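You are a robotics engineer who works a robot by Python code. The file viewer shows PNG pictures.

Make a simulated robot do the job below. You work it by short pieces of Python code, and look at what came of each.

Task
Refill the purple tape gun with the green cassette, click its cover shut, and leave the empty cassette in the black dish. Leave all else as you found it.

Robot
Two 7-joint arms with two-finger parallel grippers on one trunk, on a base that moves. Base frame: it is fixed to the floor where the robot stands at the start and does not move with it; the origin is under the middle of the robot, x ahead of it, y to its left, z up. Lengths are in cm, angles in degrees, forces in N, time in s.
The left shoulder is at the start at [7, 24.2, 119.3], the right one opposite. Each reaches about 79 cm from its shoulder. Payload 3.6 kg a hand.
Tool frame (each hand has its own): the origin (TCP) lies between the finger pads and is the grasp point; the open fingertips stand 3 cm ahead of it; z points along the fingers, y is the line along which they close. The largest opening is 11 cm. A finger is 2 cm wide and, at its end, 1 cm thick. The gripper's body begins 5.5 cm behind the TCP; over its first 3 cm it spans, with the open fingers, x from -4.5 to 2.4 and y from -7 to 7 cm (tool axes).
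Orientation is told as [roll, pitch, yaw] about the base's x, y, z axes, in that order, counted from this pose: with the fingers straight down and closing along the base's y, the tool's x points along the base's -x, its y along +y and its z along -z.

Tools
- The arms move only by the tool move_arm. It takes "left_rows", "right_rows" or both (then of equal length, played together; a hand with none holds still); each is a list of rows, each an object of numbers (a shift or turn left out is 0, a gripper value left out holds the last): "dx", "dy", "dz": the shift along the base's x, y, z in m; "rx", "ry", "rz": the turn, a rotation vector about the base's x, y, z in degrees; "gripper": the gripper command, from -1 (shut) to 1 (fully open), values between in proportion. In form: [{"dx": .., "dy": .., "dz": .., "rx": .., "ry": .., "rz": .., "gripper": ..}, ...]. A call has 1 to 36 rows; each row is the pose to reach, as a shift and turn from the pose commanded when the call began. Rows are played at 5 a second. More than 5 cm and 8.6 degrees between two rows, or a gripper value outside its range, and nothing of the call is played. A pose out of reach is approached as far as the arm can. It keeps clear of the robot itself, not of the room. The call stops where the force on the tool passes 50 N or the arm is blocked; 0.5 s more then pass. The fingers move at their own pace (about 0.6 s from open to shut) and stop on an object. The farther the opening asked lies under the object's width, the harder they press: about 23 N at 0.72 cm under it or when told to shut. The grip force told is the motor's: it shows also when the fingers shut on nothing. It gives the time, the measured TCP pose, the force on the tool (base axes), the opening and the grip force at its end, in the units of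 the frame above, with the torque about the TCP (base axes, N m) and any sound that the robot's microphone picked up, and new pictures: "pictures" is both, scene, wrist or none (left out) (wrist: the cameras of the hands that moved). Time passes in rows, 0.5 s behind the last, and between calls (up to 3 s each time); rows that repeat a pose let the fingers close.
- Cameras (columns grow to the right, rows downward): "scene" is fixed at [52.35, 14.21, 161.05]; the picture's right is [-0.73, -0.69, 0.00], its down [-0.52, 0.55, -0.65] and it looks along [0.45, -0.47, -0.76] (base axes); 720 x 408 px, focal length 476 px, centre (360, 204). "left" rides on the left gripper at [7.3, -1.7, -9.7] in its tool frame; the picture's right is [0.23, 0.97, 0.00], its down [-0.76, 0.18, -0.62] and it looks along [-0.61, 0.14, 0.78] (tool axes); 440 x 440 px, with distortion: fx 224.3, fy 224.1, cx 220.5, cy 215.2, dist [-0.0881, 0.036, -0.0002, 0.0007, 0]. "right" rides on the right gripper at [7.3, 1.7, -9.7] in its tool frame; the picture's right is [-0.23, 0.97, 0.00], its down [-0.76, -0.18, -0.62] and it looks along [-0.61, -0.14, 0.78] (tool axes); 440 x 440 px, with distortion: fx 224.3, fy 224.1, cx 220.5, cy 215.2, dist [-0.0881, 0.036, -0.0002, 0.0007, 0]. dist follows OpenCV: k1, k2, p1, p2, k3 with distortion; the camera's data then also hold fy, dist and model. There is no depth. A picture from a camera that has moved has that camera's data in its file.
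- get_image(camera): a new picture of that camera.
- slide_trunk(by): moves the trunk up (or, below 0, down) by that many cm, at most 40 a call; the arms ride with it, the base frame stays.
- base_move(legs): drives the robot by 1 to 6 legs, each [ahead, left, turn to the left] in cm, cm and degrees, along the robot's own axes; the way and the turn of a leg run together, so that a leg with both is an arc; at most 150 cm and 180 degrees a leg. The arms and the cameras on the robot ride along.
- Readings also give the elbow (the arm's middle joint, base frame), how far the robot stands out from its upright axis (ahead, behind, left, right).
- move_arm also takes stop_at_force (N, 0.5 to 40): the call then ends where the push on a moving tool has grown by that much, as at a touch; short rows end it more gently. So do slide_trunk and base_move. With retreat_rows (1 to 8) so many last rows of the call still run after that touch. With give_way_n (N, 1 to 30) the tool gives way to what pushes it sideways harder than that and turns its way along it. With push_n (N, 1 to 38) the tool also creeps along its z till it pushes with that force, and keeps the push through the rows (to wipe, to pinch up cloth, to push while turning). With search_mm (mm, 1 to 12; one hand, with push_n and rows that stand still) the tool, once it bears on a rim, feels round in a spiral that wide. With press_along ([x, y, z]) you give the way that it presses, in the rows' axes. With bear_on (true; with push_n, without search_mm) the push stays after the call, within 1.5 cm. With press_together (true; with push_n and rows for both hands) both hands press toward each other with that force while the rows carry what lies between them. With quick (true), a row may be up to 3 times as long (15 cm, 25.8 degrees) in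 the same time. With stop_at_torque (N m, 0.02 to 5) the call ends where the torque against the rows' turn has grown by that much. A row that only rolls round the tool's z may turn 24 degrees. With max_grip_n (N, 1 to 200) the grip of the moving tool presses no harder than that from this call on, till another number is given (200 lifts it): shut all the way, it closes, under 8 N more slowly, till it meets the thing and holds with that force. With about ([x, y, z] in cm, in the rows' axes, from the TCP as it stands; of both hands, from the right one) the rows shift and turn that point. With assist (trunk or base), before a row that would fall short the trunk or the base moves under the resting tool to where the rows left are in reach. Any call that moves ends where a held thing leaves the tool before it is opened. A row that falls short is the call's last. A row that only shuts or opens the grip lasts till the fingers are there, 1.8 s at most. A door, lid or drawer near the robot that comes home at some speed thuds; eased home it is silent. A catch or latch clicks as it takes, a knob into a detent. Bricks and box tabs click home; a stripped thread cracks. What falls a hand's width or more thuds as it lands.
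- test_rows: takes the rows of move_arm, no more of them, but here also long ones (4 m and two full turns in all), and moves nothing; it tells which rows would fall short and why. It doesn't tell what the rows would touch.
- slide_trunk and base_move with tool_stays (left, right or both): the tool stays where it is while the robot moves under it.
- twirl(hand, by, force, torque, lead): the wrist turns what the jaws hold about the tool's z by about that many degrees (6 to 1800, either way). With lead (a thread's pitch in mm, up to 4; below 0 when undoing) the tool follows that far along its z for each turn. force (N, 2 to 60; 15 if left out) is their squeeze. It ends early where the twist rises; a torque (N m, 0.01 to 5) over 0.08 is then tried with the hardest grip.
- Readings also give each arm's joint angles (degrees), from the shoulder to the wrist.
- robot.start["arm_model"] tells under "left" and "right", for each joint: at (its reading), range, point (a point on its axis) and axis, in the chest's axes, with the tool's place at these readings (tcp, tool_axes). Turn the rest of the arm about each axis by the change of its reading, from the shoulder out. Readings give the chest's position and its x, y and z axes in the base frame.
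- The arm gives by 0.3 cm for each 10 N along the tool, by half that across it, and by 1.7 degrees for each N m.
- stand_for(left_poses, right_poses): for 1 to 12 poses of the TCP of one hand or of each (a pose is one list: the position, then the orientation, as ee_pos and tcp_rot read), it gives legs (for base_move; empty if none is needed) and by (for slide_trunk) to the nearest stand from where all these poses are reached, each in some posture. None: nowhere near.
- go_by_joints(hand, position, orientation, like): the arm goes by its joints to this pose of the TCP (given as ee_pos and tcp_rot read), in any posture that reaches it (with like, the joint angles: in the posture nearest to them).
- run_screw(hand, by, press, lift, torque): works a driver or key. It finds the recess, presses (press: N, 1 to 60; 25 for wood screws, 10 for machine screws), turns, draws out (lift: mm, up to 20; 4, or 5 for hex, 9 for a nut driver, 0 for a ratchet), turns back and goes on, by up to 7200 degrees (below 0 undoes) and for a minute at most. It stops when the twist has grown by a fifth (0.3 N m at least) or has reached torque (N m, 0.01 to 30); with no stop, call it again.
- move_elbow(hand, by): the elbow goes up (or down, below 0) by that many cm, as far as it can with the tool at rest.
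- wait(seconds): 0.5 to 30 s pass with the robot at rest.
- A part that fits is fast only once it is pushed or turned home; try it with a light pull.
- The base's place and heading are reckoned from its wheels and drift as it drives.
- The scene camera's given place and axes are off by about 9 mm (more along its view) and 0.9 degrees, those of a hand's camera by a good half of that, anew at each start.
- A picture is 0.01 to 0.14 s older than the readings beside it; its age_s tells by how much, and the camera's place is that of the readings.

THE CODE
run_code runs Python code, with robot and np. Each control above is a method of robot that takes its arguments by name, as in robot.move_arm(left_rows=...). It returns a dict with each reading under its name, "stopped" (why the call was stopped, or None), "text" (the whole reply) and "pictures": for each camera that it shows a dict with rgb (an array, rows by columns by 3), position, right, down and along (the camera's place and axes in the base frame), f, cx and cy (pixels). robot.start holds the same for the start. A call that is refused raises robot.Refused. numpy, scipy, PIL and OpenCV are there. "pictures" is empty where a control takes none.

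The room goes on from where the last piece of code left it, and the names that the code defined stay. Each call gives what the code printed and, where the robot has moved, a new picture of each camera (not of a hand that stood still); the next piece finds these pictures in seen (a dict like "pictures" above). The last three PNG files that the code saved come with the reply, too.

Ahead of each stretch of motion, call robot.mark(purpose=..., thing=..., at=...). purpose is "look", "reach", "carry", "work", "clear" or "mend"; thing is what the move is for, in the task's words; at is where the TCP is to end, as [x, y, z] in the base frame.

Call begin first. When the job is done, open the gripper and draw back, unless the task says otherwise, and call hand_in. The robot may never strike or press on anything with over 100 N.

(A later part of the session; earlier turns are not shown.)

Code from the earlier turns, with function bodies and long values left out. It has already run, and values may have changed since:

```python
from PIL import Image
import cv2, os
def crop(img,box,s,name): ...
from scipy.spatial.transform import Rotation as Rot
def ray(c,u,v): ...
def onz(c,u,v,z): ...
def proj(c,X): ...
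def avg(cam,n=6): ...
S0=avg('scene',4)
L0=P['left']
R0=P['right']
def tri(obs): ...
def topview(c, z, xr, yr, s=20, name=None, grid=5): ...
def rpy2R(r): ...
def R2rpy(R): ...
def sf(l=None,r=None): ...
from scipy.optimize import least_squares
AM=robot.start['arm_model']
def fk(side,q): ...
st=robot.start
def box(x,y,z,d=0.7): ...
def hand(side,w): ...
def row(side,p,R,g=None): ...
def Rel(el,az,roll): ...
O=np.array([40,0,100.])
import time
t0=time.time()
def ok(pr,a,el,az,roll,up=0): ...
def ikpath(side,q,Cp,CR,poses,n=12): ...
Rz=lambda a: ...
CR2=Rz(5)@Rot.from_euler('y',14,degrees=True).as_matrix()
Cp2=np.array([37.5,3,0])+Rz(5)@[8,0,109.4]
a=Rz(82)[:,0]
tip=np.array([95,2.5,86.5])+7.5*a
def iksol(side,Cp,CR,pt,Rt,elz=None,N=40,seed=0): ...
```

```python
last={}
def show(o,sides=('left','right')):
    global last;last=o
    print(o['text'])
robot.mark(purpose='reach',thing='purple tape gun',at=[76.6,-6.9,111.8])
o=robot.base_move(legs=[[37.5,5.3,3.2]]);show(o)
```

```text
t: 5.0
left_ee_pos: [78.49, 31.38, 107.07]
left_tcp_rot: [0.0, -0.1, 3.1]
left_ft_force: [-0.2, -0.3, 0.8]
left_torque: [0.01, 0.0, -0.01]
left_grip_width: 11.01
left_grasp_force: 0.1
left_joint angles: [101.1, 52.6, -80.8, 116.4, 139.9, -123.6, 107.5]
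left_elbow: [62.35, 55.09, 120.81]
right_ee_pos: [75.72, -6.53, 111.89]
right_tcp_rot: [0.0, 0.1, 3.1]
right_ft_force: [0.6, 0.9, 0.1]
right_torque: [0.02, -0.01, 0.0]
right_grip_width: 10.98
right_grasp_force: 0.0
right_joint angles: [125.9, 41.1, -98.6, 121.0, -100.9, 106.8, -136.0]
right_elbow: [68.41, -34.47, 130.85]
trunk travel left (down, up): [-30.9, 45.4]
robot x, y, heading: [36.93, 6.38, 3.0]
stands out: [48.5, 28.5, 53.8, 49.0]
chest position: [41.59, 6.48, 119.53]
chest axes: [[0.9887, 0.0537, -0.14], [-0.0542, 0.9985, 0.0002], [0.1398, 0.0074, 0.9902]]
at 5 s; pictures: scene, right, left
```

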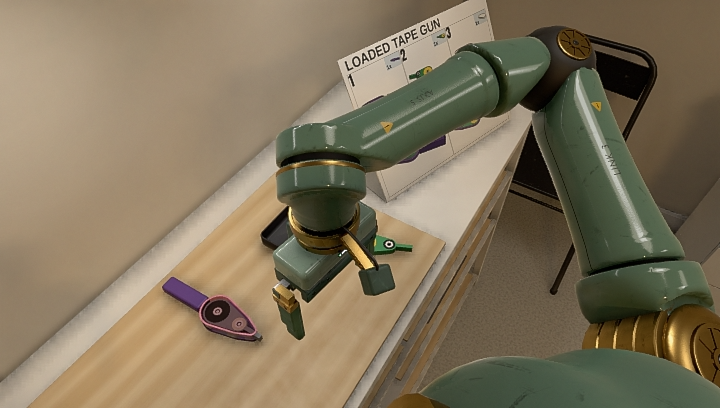

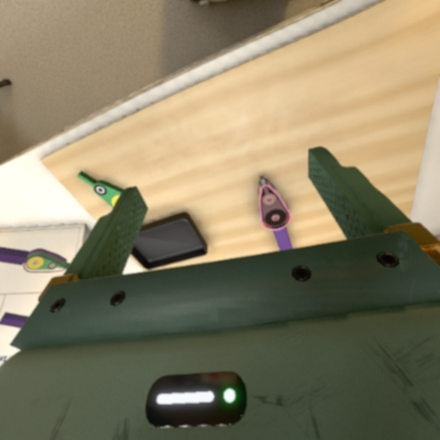

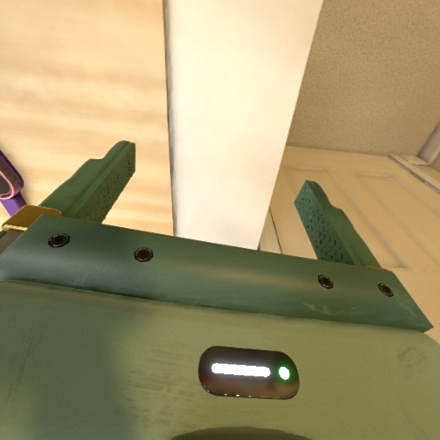

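```python
R1=avg('right');L1=avg('left');S1=seen['scene'];o1=o
crop(R1['rgb'],(230,160,320,260),9,'a.png')
crop(R1['rgb'],(30,140,220,280),5,'b.png')
for n,(u,v),z in [('big',(276,216.5),88),('small',(269.5,198),88),('cas small',(100,188),86.8),('matcorner',(41,160),85.7)]:
    print(n,onz(R1,u,v,z))
print(tri([(R1,276,216.5),(S0,217.5,311.2)]),tri([(R1,100,188),(S0,389,244.2)]))
def chest(o): return np.array(o['chest position']),np.array(o['chest axes']).T
Cp,CR=chest(o)
S=iksol('right',Cp,CR,np.array([92,1.5,112]),rpy2R([0,0,13]),124,30)
for q,e in S:print(q.round(),e)
q0=np.array(o['right_joint angles']);q1=[q for q,e in S if q[5]<0 and e[1]<-10][0]
for s in np.linspace(0,1,11):
    p,R,_=fk('right',q0+s*(q1-q0));print(CR@p+Cp,(CR@R)[:,2])
```

```text
big [97.07  0.9  88.  ]
small [92.5  -0.18 88.  ]
cas small [ 85.63 -30.74  86.8 ]
matcorner [ 78.76 -39.41  85.7 ]
(array([98.95,  1.67, 85.01]), [array([ 1.1, -2.6]), array([-0.4, -3.3])]) (array([ 79.33, -21.19,  99.75]), [array([0.4, 0.5]), array([0.4, 0.2])])
[ 106.   15.  -80.   71.  141. -131.   94.] [ 75.57 -21.29 124.  ]
[ 75.57  -6.6  111.92] [-0. -0. -1.]
[ 74.08   1.57 114.17] [-0.18  0.38 -0.91]
[ 74.19   9.14 119.79] [-0.26  0.72 -0.64]
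[ 77.68  14.33 127.14] [-0.17  0.95 -0.27]
[ 84.65  16.09 133.13] [0.11 0.99 0.03]
[ 93.16  14.69 134.98] [0.47 0.87 0.12]
[100.12  11.44 131.84] [ 0.75  0.66 -0.04]
[103.01   7.91 125.35] [ 0.82  0.44 -0.38]
[101.35   5.08 118.52] [ 0.65  0.25 -0.72]
[ 96.79   3.04 113.86] [ 0.33  0.11 -0.94]
[ 92.    1.5 112. ] [ 0. -0. -1.]
at 5 s; pictures: a.png, b.png
```

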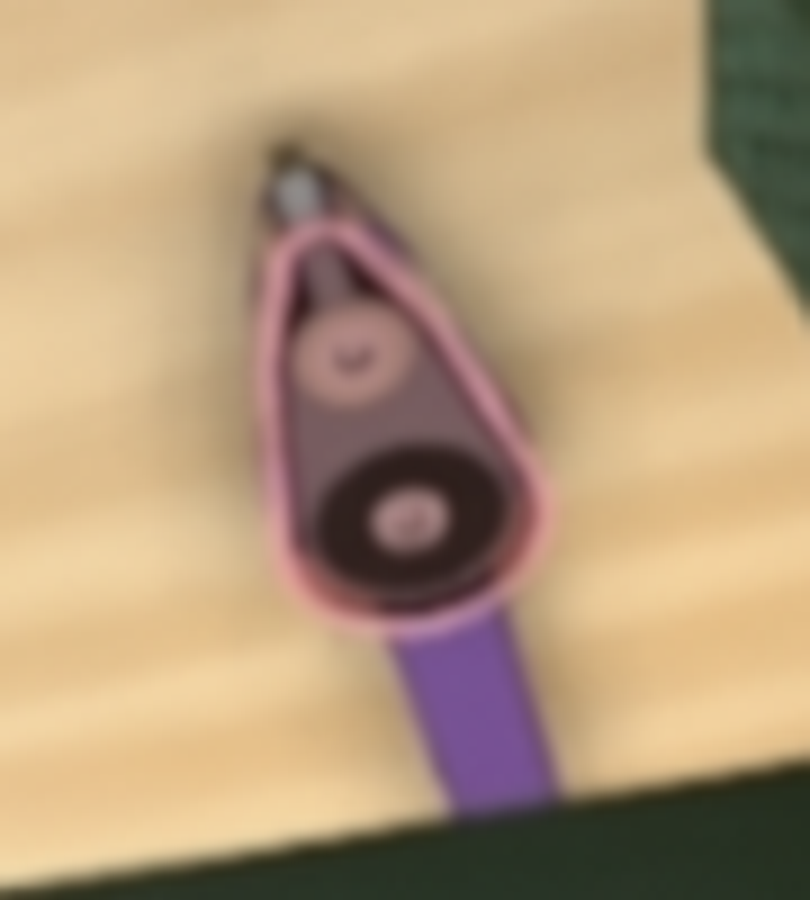

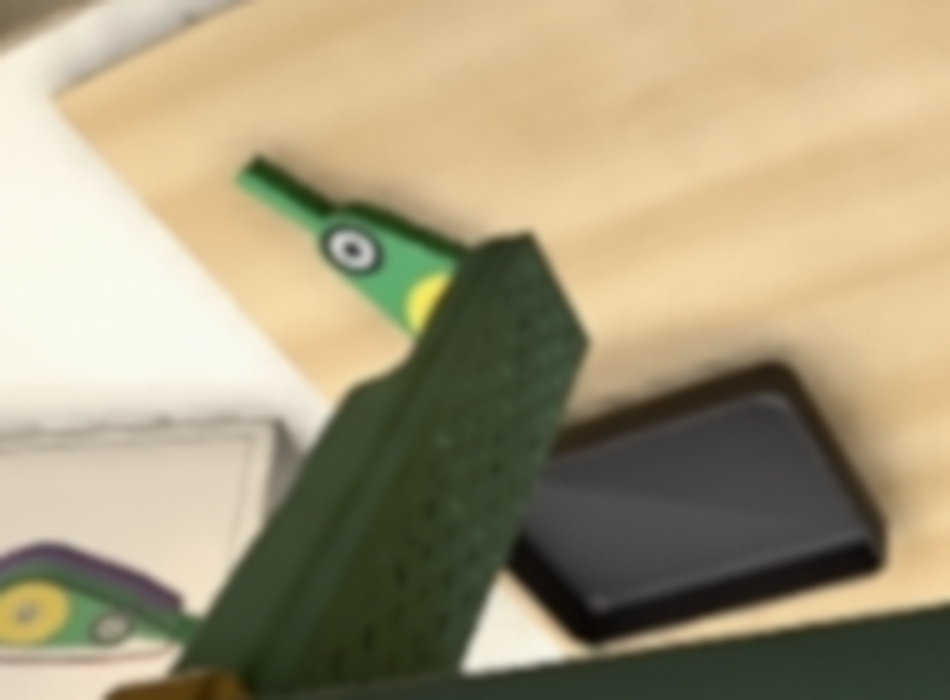

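```python
robot.mark(purpose='reach',thing='cover of the purple tape gun',at=[93,0,111])
try:
    o=robot.go_by_joints(hand='right',position=[93,0,111],orientation=[0,0,13],like=[106,15,-85,70,140,-122,90]);show(o)
except robot.Refused as e: print('REF',e)
```

```text
t: 10.8
left_ee_pos: [78.49, 31.42, 107.06]
left_tcp_rot: [0.0, -0.1, 3.1]
left_ft_force: [0.5, -0.1, 0.1]
left_torque: [-0.01, -0.03, 0.0]
left_grip_width: 11.01
left_grasp_force: 0.2
left_joint angles: [101.4, 52.6, -80.8, 116.5, 140.1, -123.7, 107.7]
left_elbow: [62.35, 55.09, 120.81]
right_ee_pos: [93.04, -0.11, 110.92]
right_tcp_rot: [0.0, 0.1, 13.0]
right_ft_force: [0.5, 1.4, 0.1]
right_torque: [-0.02, -0.01, 0.01]
right_grip_width: 10.98
right_grasp_force: 0.0
right_joint angles: [108.7, 17.6, -86.8, 71.2, 140.5, -123.3, 87.5]
right_elbow: [75.25, -22.6, 125.26]
trunk travel left (down, up): [-30.9, 45.4]
robot x, y, heading: [36.92, 6.38, 3.0]
stands out: [61.4, 28.5, 53.9, 37.5]
chest position: [41.83, 6.69, 119.51]
chest axes: [[0.9885, 0.0537, -0.1412], [-0.0542, 0.9985, -0.0001], [0.141, 0.0077, 0.99]]
at 11 s; pictures: scene, right
```

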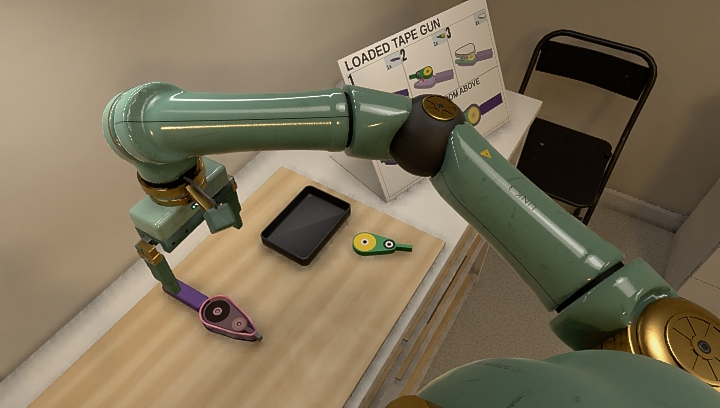

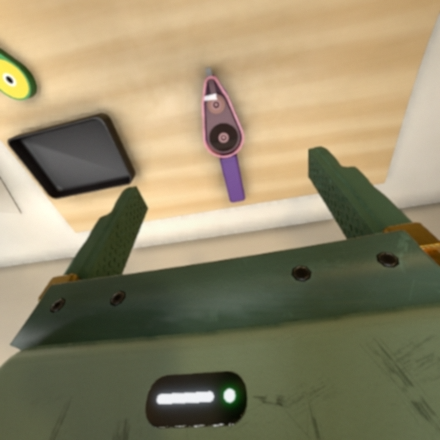

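```python
R2=avg('right');o2=o
print(tri([(R1,275.6,217.8),(R2,224,137.5)]))
robot.mark(purpose='reach',thing='cover of the purple tape gun',at=[93,0,101])
o=robot.slide_trunk(by=-10);show(o)
R3=avg('right');L3=avg('left');o3=o
crop(R2['rgb'],(170,60,280,210),7,'a.png')
crop(R3['rgb'],(160,50,300,250),6,'b.png')
```

```text
(array([96.79,  0.71, 88.69]), [array([ 0.1, -0. ]), array([-0.1,  0. ])])
t: 12.5
left_ee_pos: [78.28, 31.39, 97.1]
left_tcp_rot: [0.1, -0.3, 3.1]
left_ft_force: [0.3, -0.4, -0.5]
left_torque: [0.0, 0.0, 0.01]
left_grip_width: 11.01
left_grasp_force: 0.1
left_joint angles: [122.4, 56.1, -96.9, 124.8, 138.8, -111.0, 104.3]
left_elbow: [63.55, 56.04, 114.81]
right_ee_pos: [92.96, -0.07, 101.07]
right_tcp_rot: [0.2, 0.4, 13.0]
right_ft_force: [-0.7, 0.6, -0.2]
right_torque: [0.02, -0.01, 0.03]
right_grip_width: 10.98
right_grasp_force: 0.0
right_joint angles: [123.5, 21.5, -98.5, 82.7, 144.5, -111.3, 86.3]
right_elbow: [77.56, -24.37, 118.76]
trunk travel left (down, up): [-20.9, 55.4]
robot x, y, heading: [36.92, 6.38, 3.0]
stands out: [61.4, 28.5, 54.9, 39.8]
chest position: [45.34, 6.82, 109.62]
chest axes: [[0.9687, 0.0526, -0.2424], [-0.0542, 0.9985, 0.0], [0.2421, 0.0131, 0.9702]]
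at 13 s; pictures: scene, right, left, a.png, b.png
```

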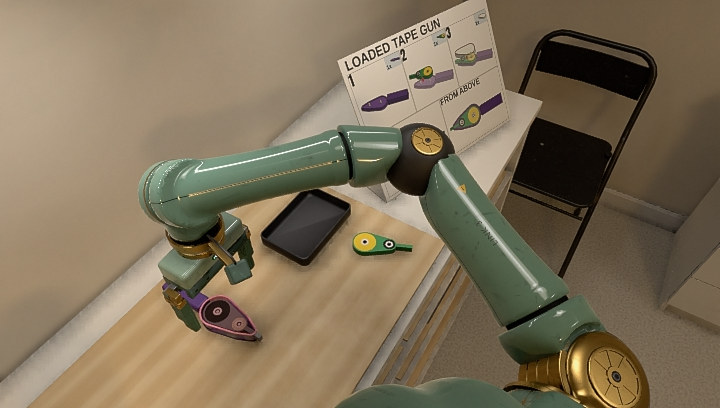

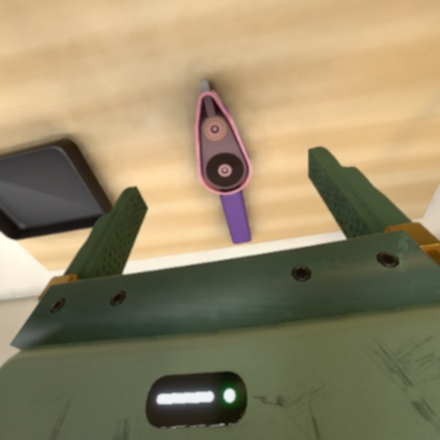

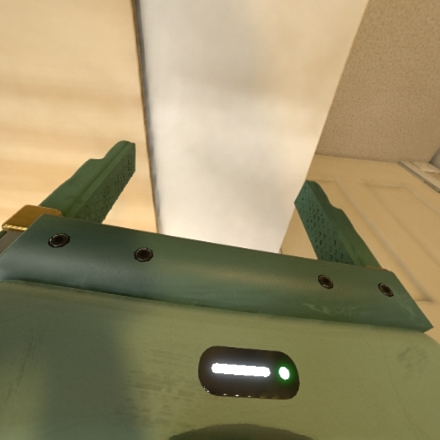

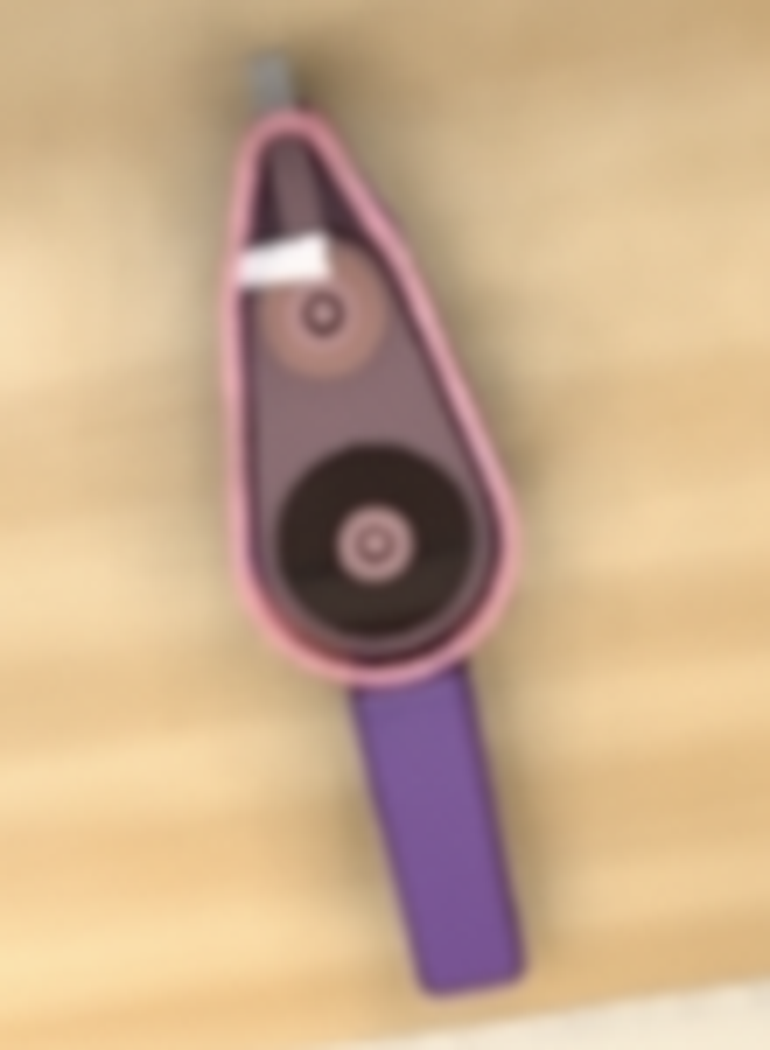

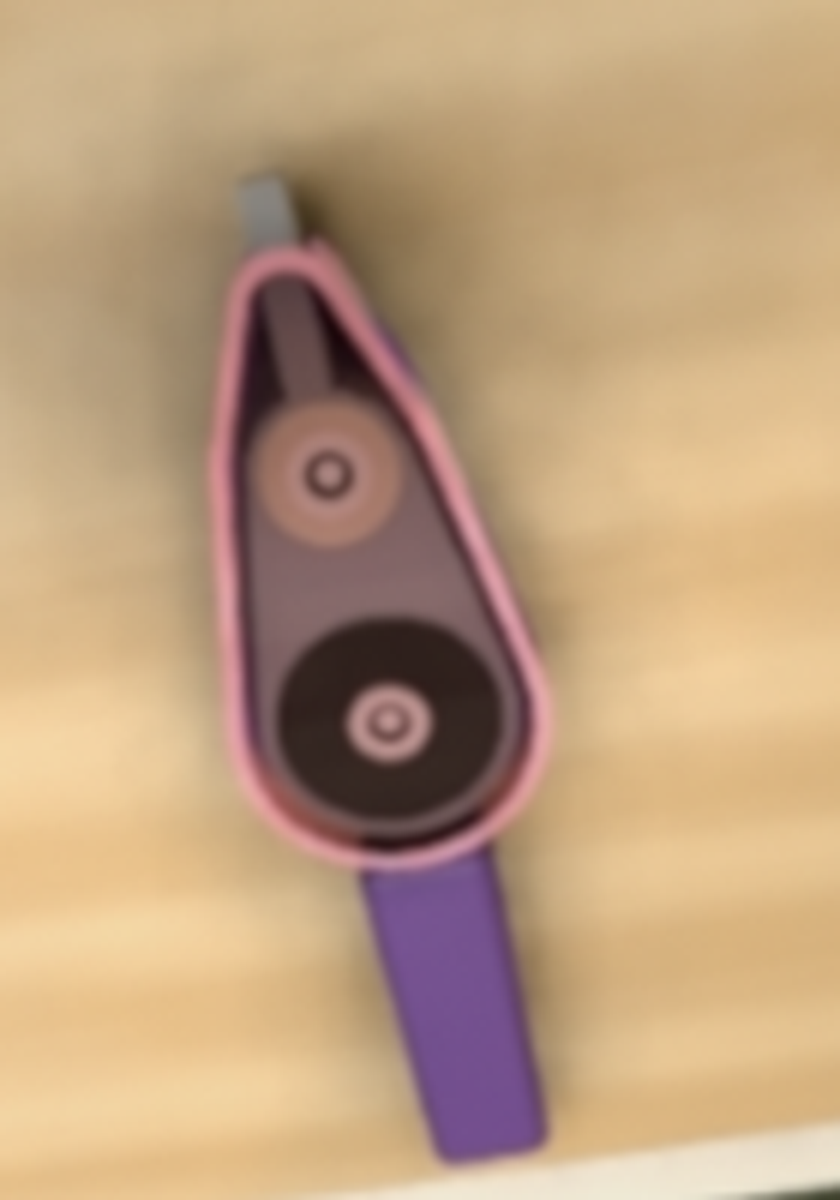

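```python
print(tri([(R1,275.4,217.8),(R2,223.4,137.6),(R3,224.8,170.3)]))
print(tri([(R1,269.2,199.1),(R2,216.0,104.9),(R3,214.8,129.2)]))
print(tri([(R2,237.6,201.4),(R3,242.3,243.2)]))
def gam(im,g=0.6): return (255*(im/255.)**g).astype(np.uint8)
def two(imgs,name):
    h=max(i.shape[0] for i in imgs);Image.fromarray(np.hstack([np.pad(i,((0,h-i.shape[0]),(0,0),(0,0))) for i in imgs])).save(name)
def cr(img,b,s): return cv2.resize(img[b[1]:b[3],b[0]:b[2]],None,fx=s,fy=s,interpolation=cv2.INTER_CUBIC)
two([cr(gam(R3['rgb']),(90,170,160,290),8),cr(gam(R3['rgb']),(295,135,365,255),8)],'a.png')
two([cr(gam(L3['rgb']),(80,125,150,245),8),cr(gam(L3['rgb']),(285,165,355,285),8)],'b.png')
Image.fromarray(cr(gam(S0['rgb'],0.6),(155,268,270,350),11)).save('c.png')
```

```text
(array([96.77,  0.61, 88.73]), [array([-0.2,  0.1]), array([-0.2, -0.1]), array([0.6, 0. ])])
(array([92.34, -0.4 , 88.58]), [array([-0.4,  0.2]), array([-0.1, -0.1]), array([ 0.9, -0.1])])
(array([108.15,   3.17,  88.6 ]), [array([-0.2,  0. ]), array([ 0.3, -0. ])])
at 13 s; pictures: a.png, b.png, c.png
```

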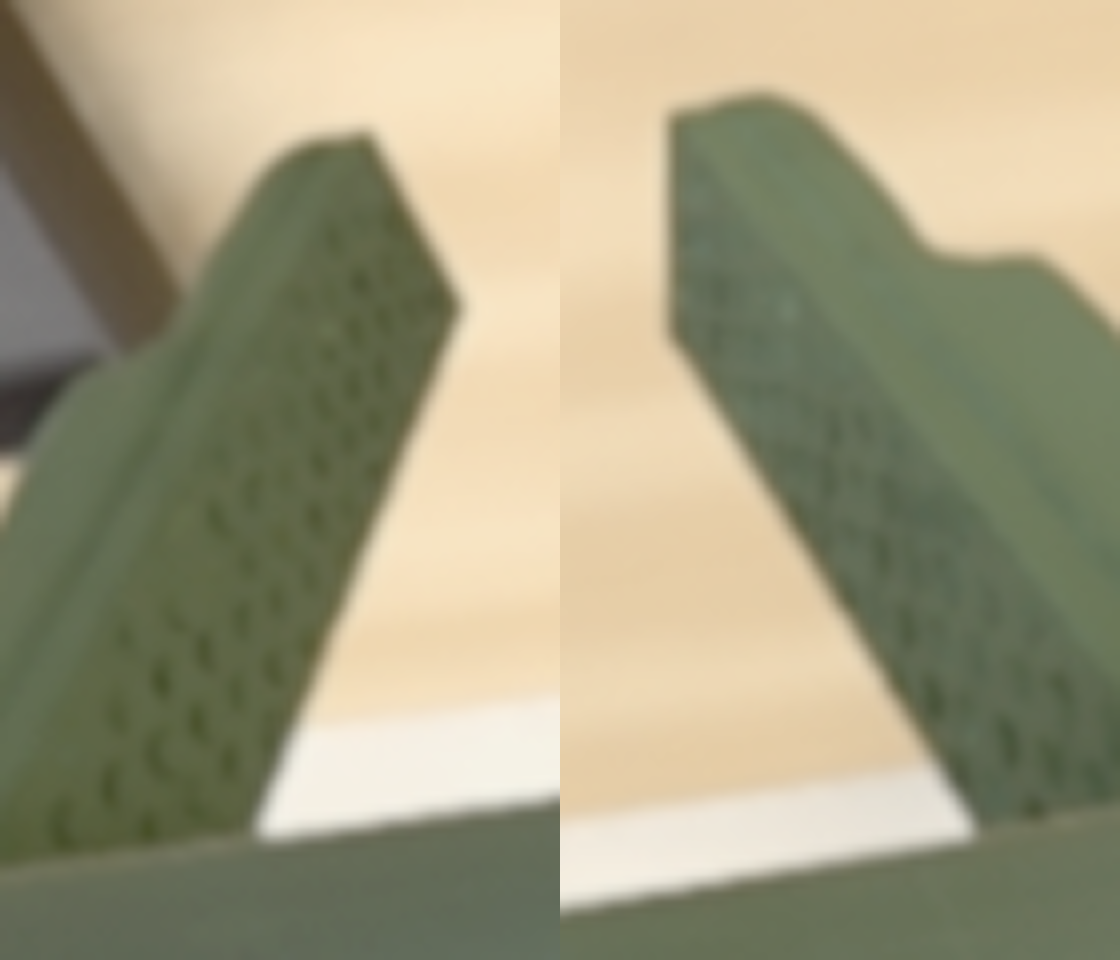

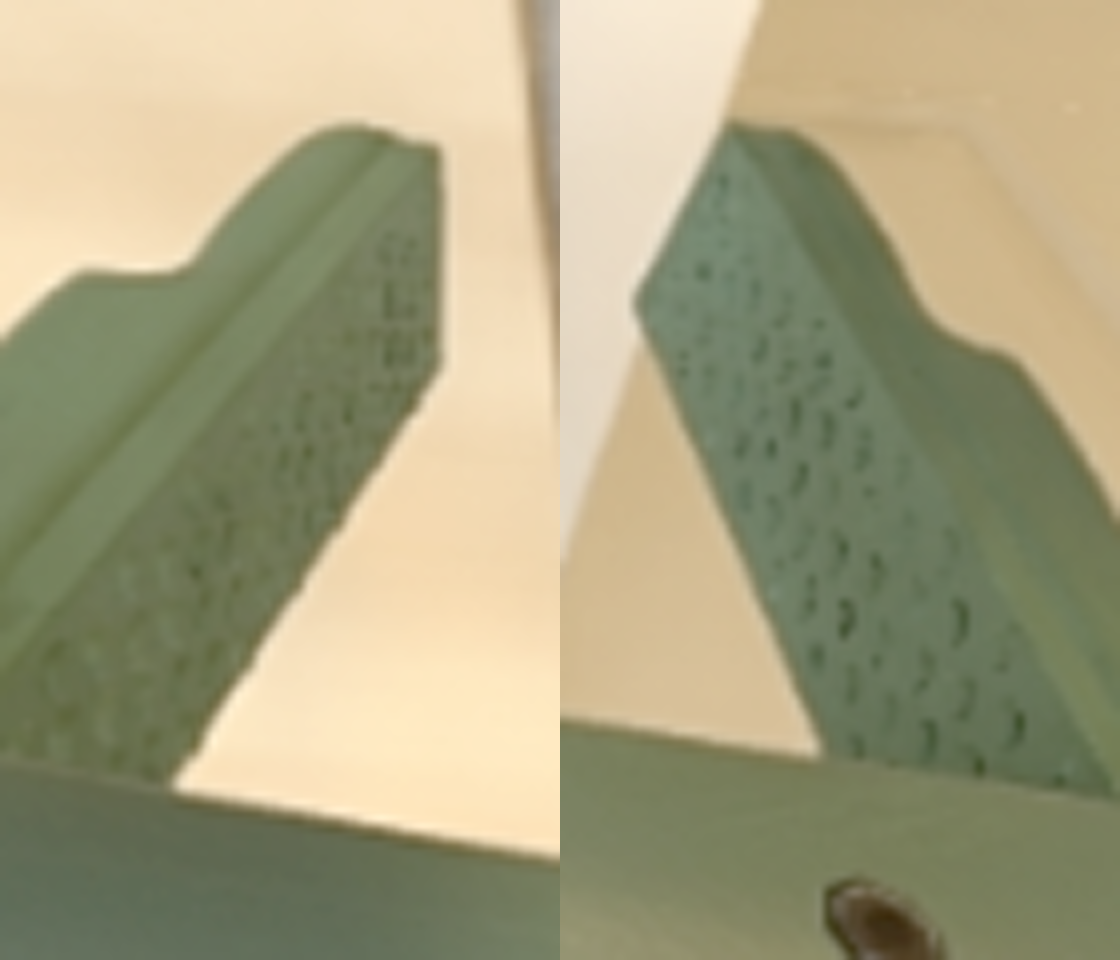

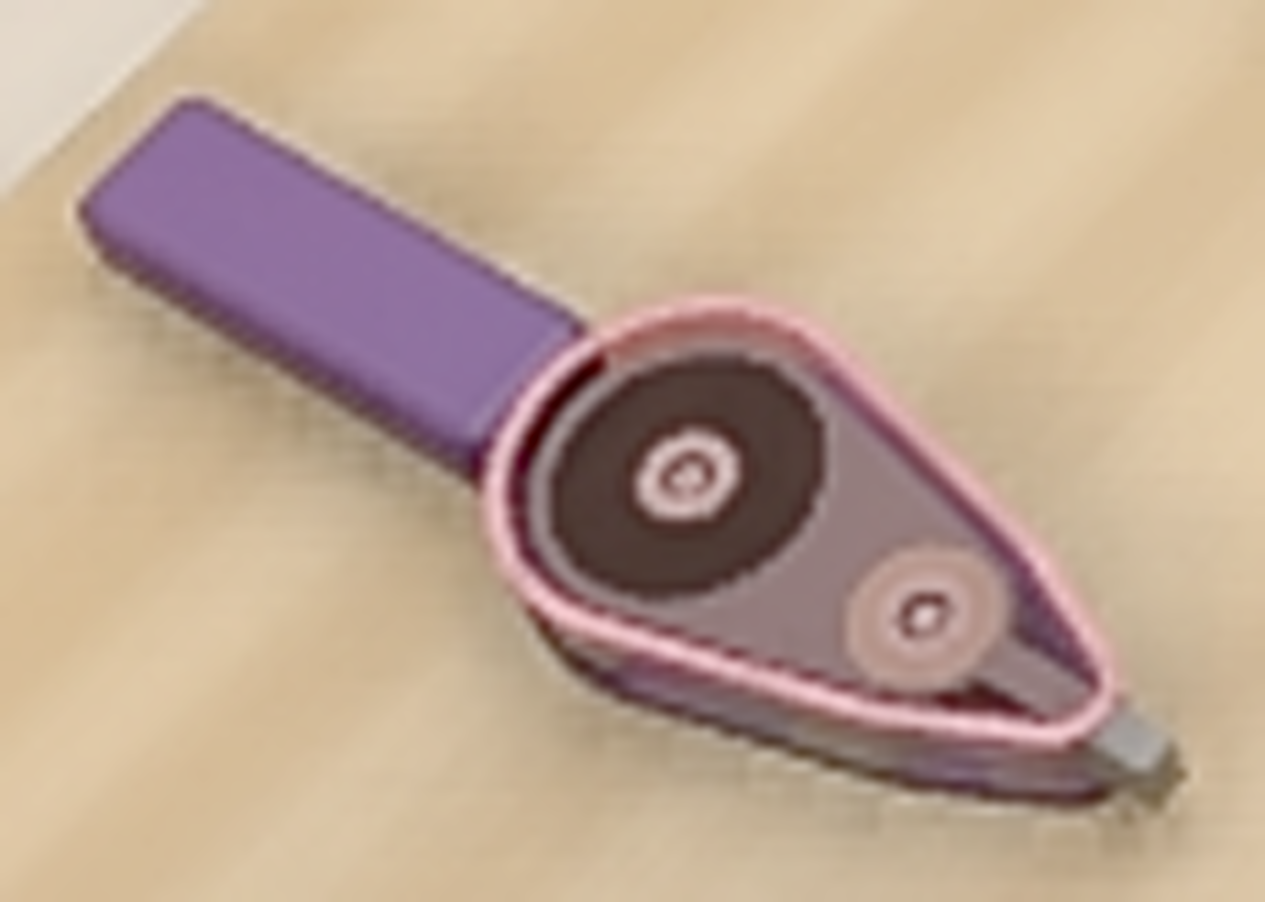

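```python
def tool(o,s): return np.array(o[s+'_ee_pos']),rpy2R(o[s+'_tcp_rot'])
def camR(c): return np.c_[c['right'],c['down'],c['along']]
NOM={}
for s,c in(('right',R0),('left',L0)):
    p,R=tool(st,s);print(s,R.T@(c['position']-p));print(R.T@camR(c))
for s,c,oo in(('right',R1,o1),('right',R2,o2),('right',R3,o3),('left',L3,o3)):
    p,R=tool(oo,s);print(s,R.T@(c['position']-p),np.round(R.T@camR(c),4).tolist())
g=robot.get_image(camera='right');print(g.keys(),g['pictures']['right']['position'],R3['position'])
Image.fromarray(cr(R2['rgb'],(0,30,180,250),5)).save('a.png')
Image.fromarray(cr(gam(R1['rgb']),(245,165,305,240),14)).save('b.png')
```

```text
right [ 7.27  1.72 -9.94]
[[-0.23 -0.76 -0.61]
 [ 0.97 -0.18 -0.14]
 [-0.   -0.62  0.78]]
left [ 7.31 -1.71 -9.84]
[[ 0.23 -0.76 -0.61]
 [ 0.97  0.18  0.14]
 [-0.   -0.62  0.78]]
right [ 7.18  1.91 -9.8 ] [[-0.2252, -0.761, -0.6085], [0.9742, -0.176, -0.1405], [-0.0001, -0.6244, 0.7811]]
right [ 7.2   1.99 -9.87] [[-0.2254, -0.761, -0.6083], [0.9743, -0.1767, -0.14], [-0.0009, -0.6242, 0.7812]]
right [ 7.3   1.84 -9.79] [[-0.2257, -0.7604, -0.6089], [0.9742, -0.1756, -0.1419], [0.0009, -0.6252, 0.7804]]
left [ 7.13 -1.59 -9.68] [[0.2261, -0.7621, -0.6066], [0.9742, 0.1759, 0.1421], [-0.0016, -0.623, 0.7822]]
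dict_keys(['stopped', 'text', 'taken', 'pictures']) [ 85.51   0.06 110.92] [ 85.51   0.06 110.92]
at 13 s; pictures: a.png, b.png
```

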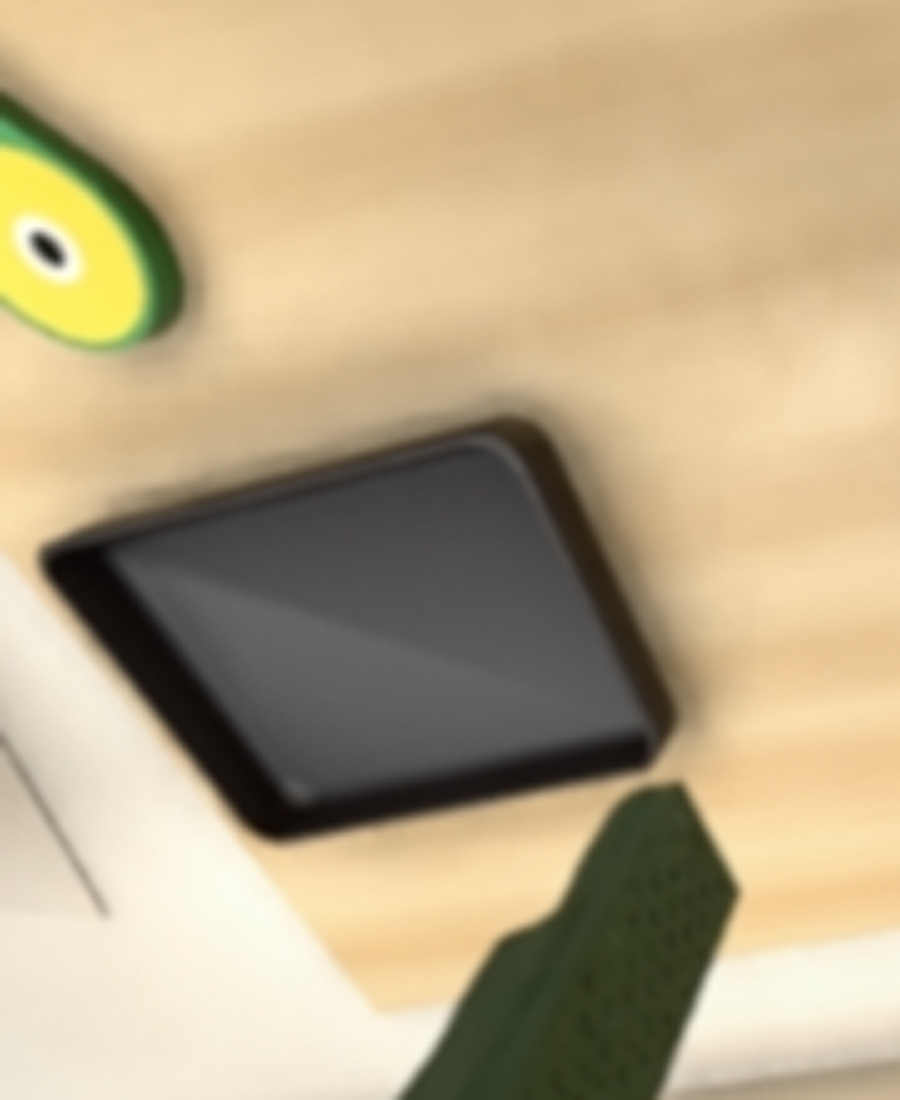

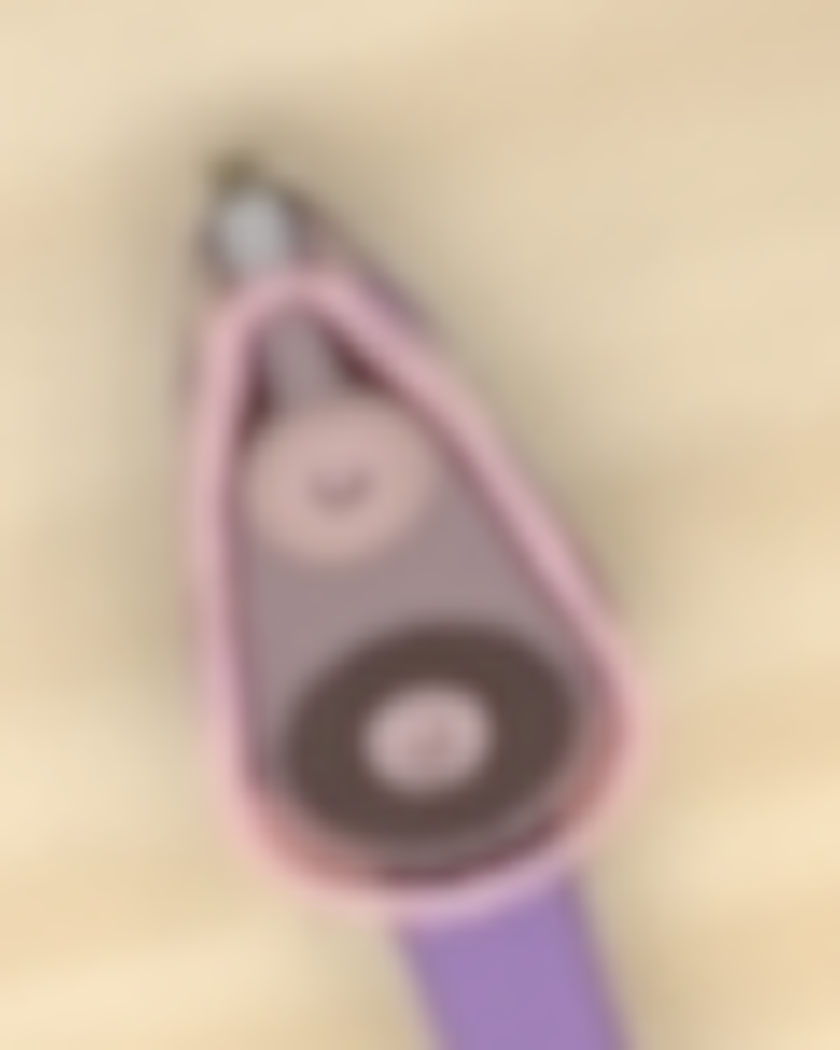

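```python
def orth(M):
    U,_,V=np.linalg.svd(M);return U@V
NOM={'right':(np.array([7.3,1.7,-9.72]),orth(np.array([[-0.2256,-0.7608,-0.6085],[0.9742,-0.1761,-0.141],[0,-0.6245,0.781]]))),
     'left':(np.array([7.3,-1.7,-9.72]),orth(np.array([[0.2256,-0.7608,-0.6085],[0.9742,0.1761,0.141],[0,-0.6245,0.781]])))}
CAL={'right':np.zeros(6),'left':np.zeros(6),'scene':np.zeros(6)}
def setpose(c,p,R):
    c=dict(c);c['position']=p;c['right'],c['down'],c['along']=R.T;return c
def adj(c,d):
    R=orth(camR(c));return setpose(c,np.array(c['position'])+R@d[:3],R@Rot.from_rotvec(d[3:],degrees=True).as_matrix())
def toolcam(s,d=None,c=None): return adj(setpose(c or (R0 if s=='right' else L0),*NOM[s]),CAL[s] if d is None else d)
FING={'right':[((1,-5.5),(136.25,186.25)),((-1,-5.5),(148,208.25)),((1,5.5),(308.5,148.75)),((-1,5.5),(308.4,176.9))],
      'left':[((1,-5.5),(135.25,143.25)),((-1,-5.5),(135.4,171)),((1,5.5),(306,180)),((-1,5.5),(294,202.75))]}
EDGE={'right':[((-1,-5.5),(122.1,274.4)),((-1,5.5),(346.9,238.5))],'left':[((-1,-5.5),(101.5,223.4)),((-1,5.5),(317.75,259.4))]}
V={'R1':('right',R1),'R2':('right',R2),'R3':('right',R3),'S0':('scene',S0)}
OBS={'big':{'R1':(275.6,217.7),'R2':(223.4,137.6),'R3':(224.8,170.3),'S0':(217.5,311.1)},
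'small':{'R1':(269.2,199.2),'R2':(216,104.9),'R3':(214.8,129.0),'S0':(239.2,324)},
'hend':{'R2':(237.6,201.4),'R3':(242.3,243.2),'S0':(166.6,281.5)},
'rimf':{'R1':(266.6,185.5),'R2':(211,77.4),'R3':(207,93.2),'S0':(254.7,333.1)},
'rimb':{'R1':(279.1,229.1),'R2':(227.9,156.3),'R3':(230.2,193),'S0':(203.4,304.5)},
'gs':{'R1':(100.2,189.8),'S0':(389.1,244.2)},'gb':{'R2':(9.4,79.6),'S0':(364.8,241.8)},
'm1':{'R1':(40.4,159.4),'S0':(445.3,243)},'m2':{'R2':(76,233),'S0':(282,166.7)},'card':{'R2':(21.4,213.4),'S0':(329.5,156.5)}}
SAME=[('big','small'),('rimf','rimb'),('gs','gb'),('m1','m2')]
def BA(verbose=True):
    global PT,VC
    names=list(OBS);vs=[v for v in V if V[v][0]!='scene']
    x0=np.r_[np.zeros(18),1,3,np.zeros(6*len(vs)),np.concatenate([onz(V[list(OBS[n])[0]][1],*list(OBS[n].values())[0],88) for n in names])]
    def un(x):
        cal={'right':x[:6],'left':x[6:12],'scene':x[12:18]};dv=dict(zip(vs,x[20:20+6*len(vs)].reshape(-1,6)))
        cams={v:adj(V[v][1],cal[V[v][0]]+dv.get(v,0)) for v in V};return cal,dv,cams,dict(zip(names,x[20+6*len(vs):].reshape(-1,3)))
    def f(x):
        cal,dv,cams,pts=un(x);r=[cal['right']/[.3,.3,.4,.35,.35,.35],cal['left']/[.3,.3,.4,.35,.35,.35],cal['scene']/[1.2,1.2,1.2,.8,.8,.8],[(x[18]-1)/.08,(x[19]-3)/.1]]
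        for v in vs:r.append(dv[v]/[.08,.08,.08,.07,.07,.07])
        for s in FING:
            tc=toolcam(s,cal[s])
            for (a,b),uv in FING[s]:r.append((proj(tc,[a*x[18],b,x[19]])[0]-uv)/.4)
            for (a,b),uv in EDGE[s]:
                d=ray(tc,*uv);X=tc['position']+d*(b-tc['position'][1])/d[1];r.append([(X[0]-a*x[18])/.05])
        for n in names:
            for v,uv in OBS[n].items():r.append((proj(cams[v],pts[n])[0]-uv)/.4)
        for a,b in SAME:r.append([(pts[a][2]-pts[b][2])/.03])
        return np.concatenate(r)
    r=least_squares(f,x0,loss='soft_l1',f_scale=2);cal,dv,VC,PT=un(r.x);CAL.update(cal)
    sd=np.sqrt(np.diag(np.linalg.inv(r.jac.T@r.jac)))
    if verbose:
        print('cost',r.cost,len(r.fun)-len(x0),cal,r.x[18:20],sd[:12])
        for n,s in zip(names,sd[20+6*len(vs):].reshape(-1,3)):print(n,PT[n],s)
BA()
```

```text
cost 19.315773837648166 52 {'right': array([-0.06,  0.09,  0.31, -0.03,  0.01,  0.26]), 'left': array([ 0.01,  0.49,  0.19, -0.04, -0.22, -0.19]), 'scene': array([-0.05,  0.62,  1.36,  1.41,  0.49,  0.23])} [0.95 3.  ] [0.06 0.08 0.08 0.21 0.21 0.11 0.07 0.09 0.08 0.27 0.26 0.12]
big [97.1   0.58 88.49] [0.16 0.09 0.29]
small [92.6  -0.43 88.49] [0.12 0.09 0.29]
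hend [108.45   3.13  88.46] [0.31 0.12 0.37]
rimf [89.31 -1.02 88.85] [0.1  0.08 0.27]
rimb [99.83  1.26 88.84] [0.18 0.1  0.27]
gs [ 85.4  -29.83  88.15] [0.17 0.28 0.34]
gb [ 89.13 -27.15  88.15] [0.14 0.28 0.34]
m1 [ 78.54 -38.68  86.25] [0.23 0.65 0.71]
m2 [117.91 -31.2   86.25] [0.68 0.61 0.71]
card [112.87 -41.16  85.79] [0.53 0.68 0.63]
at 13 s; pictures: none, as the robot has not moved
```

```python
def fview(c,O,psi,z,ar=(-10,4),br=(-4,4),s=60,grid=1):
    A=Rz(psi);a=np.arange(ar[1],ar[0],-1/s);b=np.arange(br[1],br[0],-1/s)
    X,Y=np.meshgrid(a,b,indexing='ij');W=np.c_[X.ravel(),Y.ravel(),np.zeros(X.size)]@A.T+[O[0],O[1],z]
    uv=proj(c,W).astype(np.float32)
    im=cv2.remap(c['rgb'],uv[:,0].reshape(X.shape)-0.5,uv[:,1].reshape(X.shape)-0.5,cv2.INTER_CUBIC).copy()
    if grid:
        ov=im.copy()
        for x in np.arange(np.ceil(ar[0]),ar[1],grid):
            r=int(round((ar[1]-x)*s));cv2.line(ov,(0,r),(im.shape[1],r),(0,255,255) if x else (255,255,255),1 if x else 2)
        for y in np.arange(np.ceil(br[0]),br[1],grid):
            r=int(round((br[1]-y)*s));cv2.line(ov,(r,0),(r,im.shape[0]),(0,255,255) if y else (255,255,255),1 if y else 2)
        im=cv2.addWeighted(im,0.7,ov,0.3,0)
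    return im
G=PT['big'].copy();psi0=np.degrees(np.arctan2(*(PT['hend']-PT['rimf'])[1::-1]));print(psi0)
two([fview(VC[v],G,psi0,88.85) for v in('R3','R2','S0')],'a.png')
c=dict(VC['S0']);c['rgb']=gam(c['rgb'])
def side(c,pts,zr=(85.5,89.5),s=60):
    pts=np.array(pts);d=np.r_[0,np.cumsum(np.linalg.norm(np.diff(pts,axis=0),axis=1))];t=np.arange(0,d[-1],1/s)
    Q=np.c_[np.interp(t,d,pts[:,0]),np.interp(t,d,pts[:,1])];zs=np.arange(zr[1],zr[0],-1/s)
    W=np.c_[np.tile(Q,(len(zs),1)),np.repeat(zs,len(Q))];uv=proj(c,W).astype(np.float32)-.5
    im=cv2.remap(c['rgb'],uv[:,0].reshape(len(zs),-1),uv[:,1].reshape(len(zs),-1),cv2.INTER_CUBIC).copy()
    for z in np.arange(zr[0],zr[1],.5):
        r=int(round((zr[1]-z)*s))
        for x in range(0,im.shape[1],100):cv2.line(im,(x,r),(x+15,r),(0,255,255),1)
        cv2.putText(im,'%.1f'%z,(2,r-2),0,.4,(0,0,255),1)
    return im
outl=[(2.9*np.cos(t),2.9*np.sin(t),0) for t in np.radians(np.arange(30,105,10))]+[(-5.2,1.85,0),(-7.7,.75,0)]
W=np.array(outl)@Rz(psi0).T+G
Hh=np.array([(11.6,1.3,0),(3,1.3,0)])@Rz(psi0).T+G
gp=np.degrees(np.arctan2(*(PT['gb']-PT['gs'])[1::-1]));print(gp)
Wg=np.array([(2.35*np.cos(t),2.35*np.sin(t),0) for t in np.radians(np.arange(30,105,10))]+[(-4.9,1.25,0)])@Rz(gp).T+PT['gb']
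ims=[side(c,w[:,:2],s=90) for w in(W,Hh,Wg)];w=max(i.shape[1] for i in ims)
Image.fromarray(np.vstack([np.pad(i,((0,4),(0,w-i.shape[1]),(0,0))) for i in ims])).save('b.png')
```

```text
12.241779459357295
35.807097389887055
at 13 s; pictures: a.png, b.png
```

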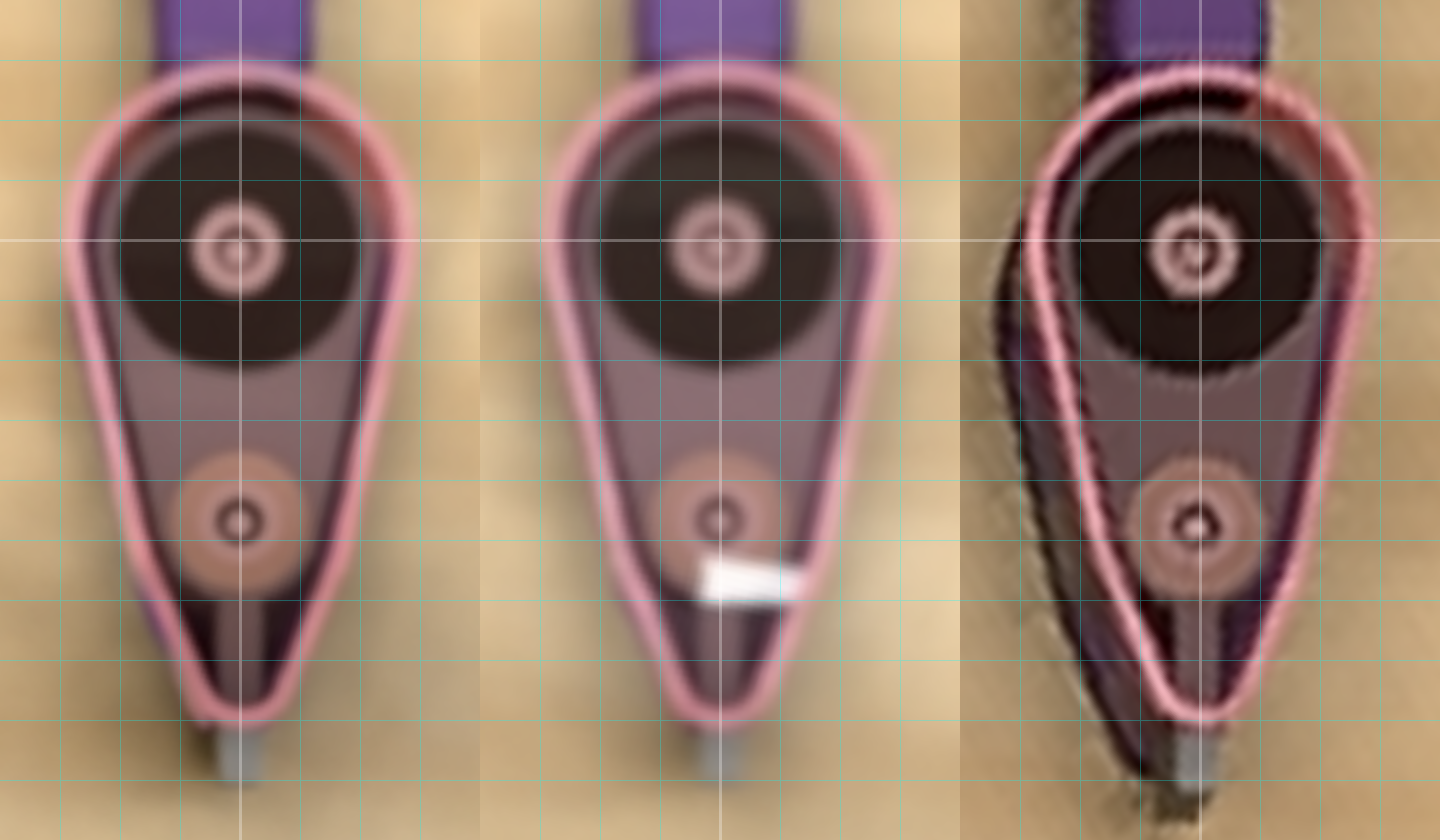

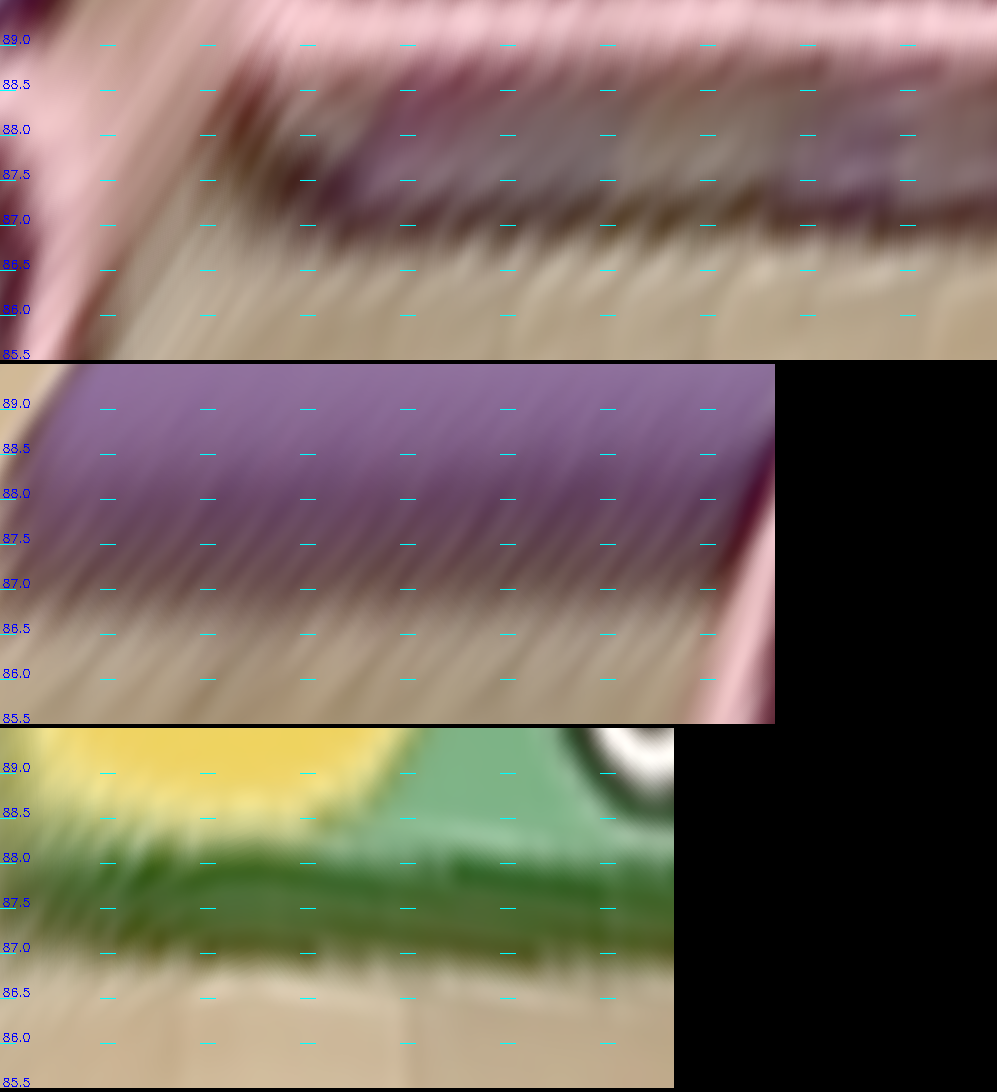

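```python
from scipy.spatial.transform import Slerp
from scipy.ndimage import gaussian_filter1d
cur={'right':(np.array([93,0,101.]),rpy2R([0.1,0.25,13])),'left':tool(o,'left')}
gw={'right':11.,'left':11.}
def gcmd(w): return float(np.clip(w/5.5-1,-1,1))
def dense(side,wps,blend=0.06):
    P_=[cur[side][0]]+[np.array(w[0],float) for w in wps];Rs=Rot.from_matrix([cur[side][1]]+[w[1] for w in wps])
    L=[max(np.linalg.norm(P_[i+1]-P_[i])/5,np.degrees((Rs[i+1]*Rs[i].inv()).magnitude())/8.6,1e-3) for i in range(len(wps))]
    k=np.r_[0,np.cumsum(L)];tot=k[-1];k=k/tot;s=np.linspace(0,1,401)
    rv=(Slerp(k,Rs)(np.clip(s,0,k[-1]))*Rs[0].inv()).as_rotvec();X=np.c_[np.array([np.interp(s,k,np.array(P_)[:,j]) for j in range(3)]).T,rv]
    Xp=np.vstack([2*X[0]-X[:0:-1],X,2*X[-1]-X[-2::-1]]);X=gaussian_filter1d(Xp,blend*400,axis=0)[400:801]
    return s,X,tot
def plan(speed=0.75,n=None,blend=0.05,**h):
    D={s:dense(s,v[0],blend) for s,v in h.items()}
    n=n or int(min(36,max(2,np.ceil(max(d[2] for d in D.values())*1.35/speed))))
    u=np.arange(1,n+1)/n;u=0.35*u+0.65*(3*u*u-2*u**3);out={}
    for sd,(s,X,_) in D.items():
        rows=[];w=h[sd][1]
        for ui in u:
            x=np.array([np.interp(ui,s,X[:,j]) for j in range(6)])
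            rows.append(row(sd,x[:3],Rot.from_rotvec(x[3:]).as_matrix()@cur[sd][1],None if w is None else gcmd(w)))
        out[sd+'_rows']=rows
    return out
LOG=[]
def brief(o):
    print('t',o['t'],'stopped',o['stopped'],[l for l in o['text'].split('\n') if l.split(':')[0] not in st and l.strip()])
    for s in('left','right'):print(' ',s,o[s+'_ee_pos'],o[s+'_tcp_rot'],'F',o[s+'_ft_force'],'T',o[s+'_torque'],'w',o[s+'_grip_width'],o[s+'_grasp_force'],'q',np.round(o[s+'_joint angles']),'el',np.round(o[s+'_elbow']),'cmd',cur[s][0],R2rpy(cur[s][1]))
    print('  chest',o['chest position'])
def go(speed=0.75,n=None,blend=0.05,hold=0,opt={},**h):
    global o
    rows=plan(speed,n,blend,**h)
    for k in rows: rows[k]+= [rows[k][-1]]*hold
    o=robot.move_arm(**rows,**opt)
    for s,v in h.items():
        cur[s]=(np.array(v[0][-1][0],float),v[0][-1][1]) if not o['stopped'] else tool(o,s)
    LOG.append((dict(cur),o));brief(o);return o
ZM=86.8;psi1=85.
def gp_(O,psi,a,b,z): 
    p=np.array(O,float)+Rz(psi)@[a,b,0];p[2]=z;return p
RL=rpy2R([0,45,psi1])
Lgrip=gp_(G,psi1,5.8,0,ZM+0.95)-3*RL[:,2];Lready=Lgrip-5.5*RL[:,2]
Rpre=gp_(G,psi0,-0.5,0,93.2)
H=dict(right=([(Rpre,rpy2R([0,0,psi0]))],7.6),left=([(Lready,RL)],5.5))
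rows=plan(**H);print(len(rows['left_rows']),Lready,Rpre,robot.test_rows(**rows)['text'])
print(robot.test_rows(right_rows=rows['right_rows']+[row('right',Rpre-[0,0,2.5],rpy2R([0,0,a])) for a in(psi0,50,psi1,psi1)],left_rows=rows['left_rows']+[rows['left_rows'][-1]]*3+[row('left',Lgrip,RL)])['text'])
print(ikpath('left',o['left_joint angles'],*chest(o),[(Lready,RL),(Lgrip,RL)]))
```

```text
20 [98.13 12.34 93.76] [96.61  0.47 93.2 ] every row is in reach
every row is in reach
[(array([104.,  22., -93.,  65., 152., -75., 135.]), array([ 75.,  42., 109.]), 0.0), (array([ 98.,  17., -90.,  63., 145., -71., 135.]), array([ 76.,  39., 106.]), 0.0)]
at 13 s; pictures: scene
```

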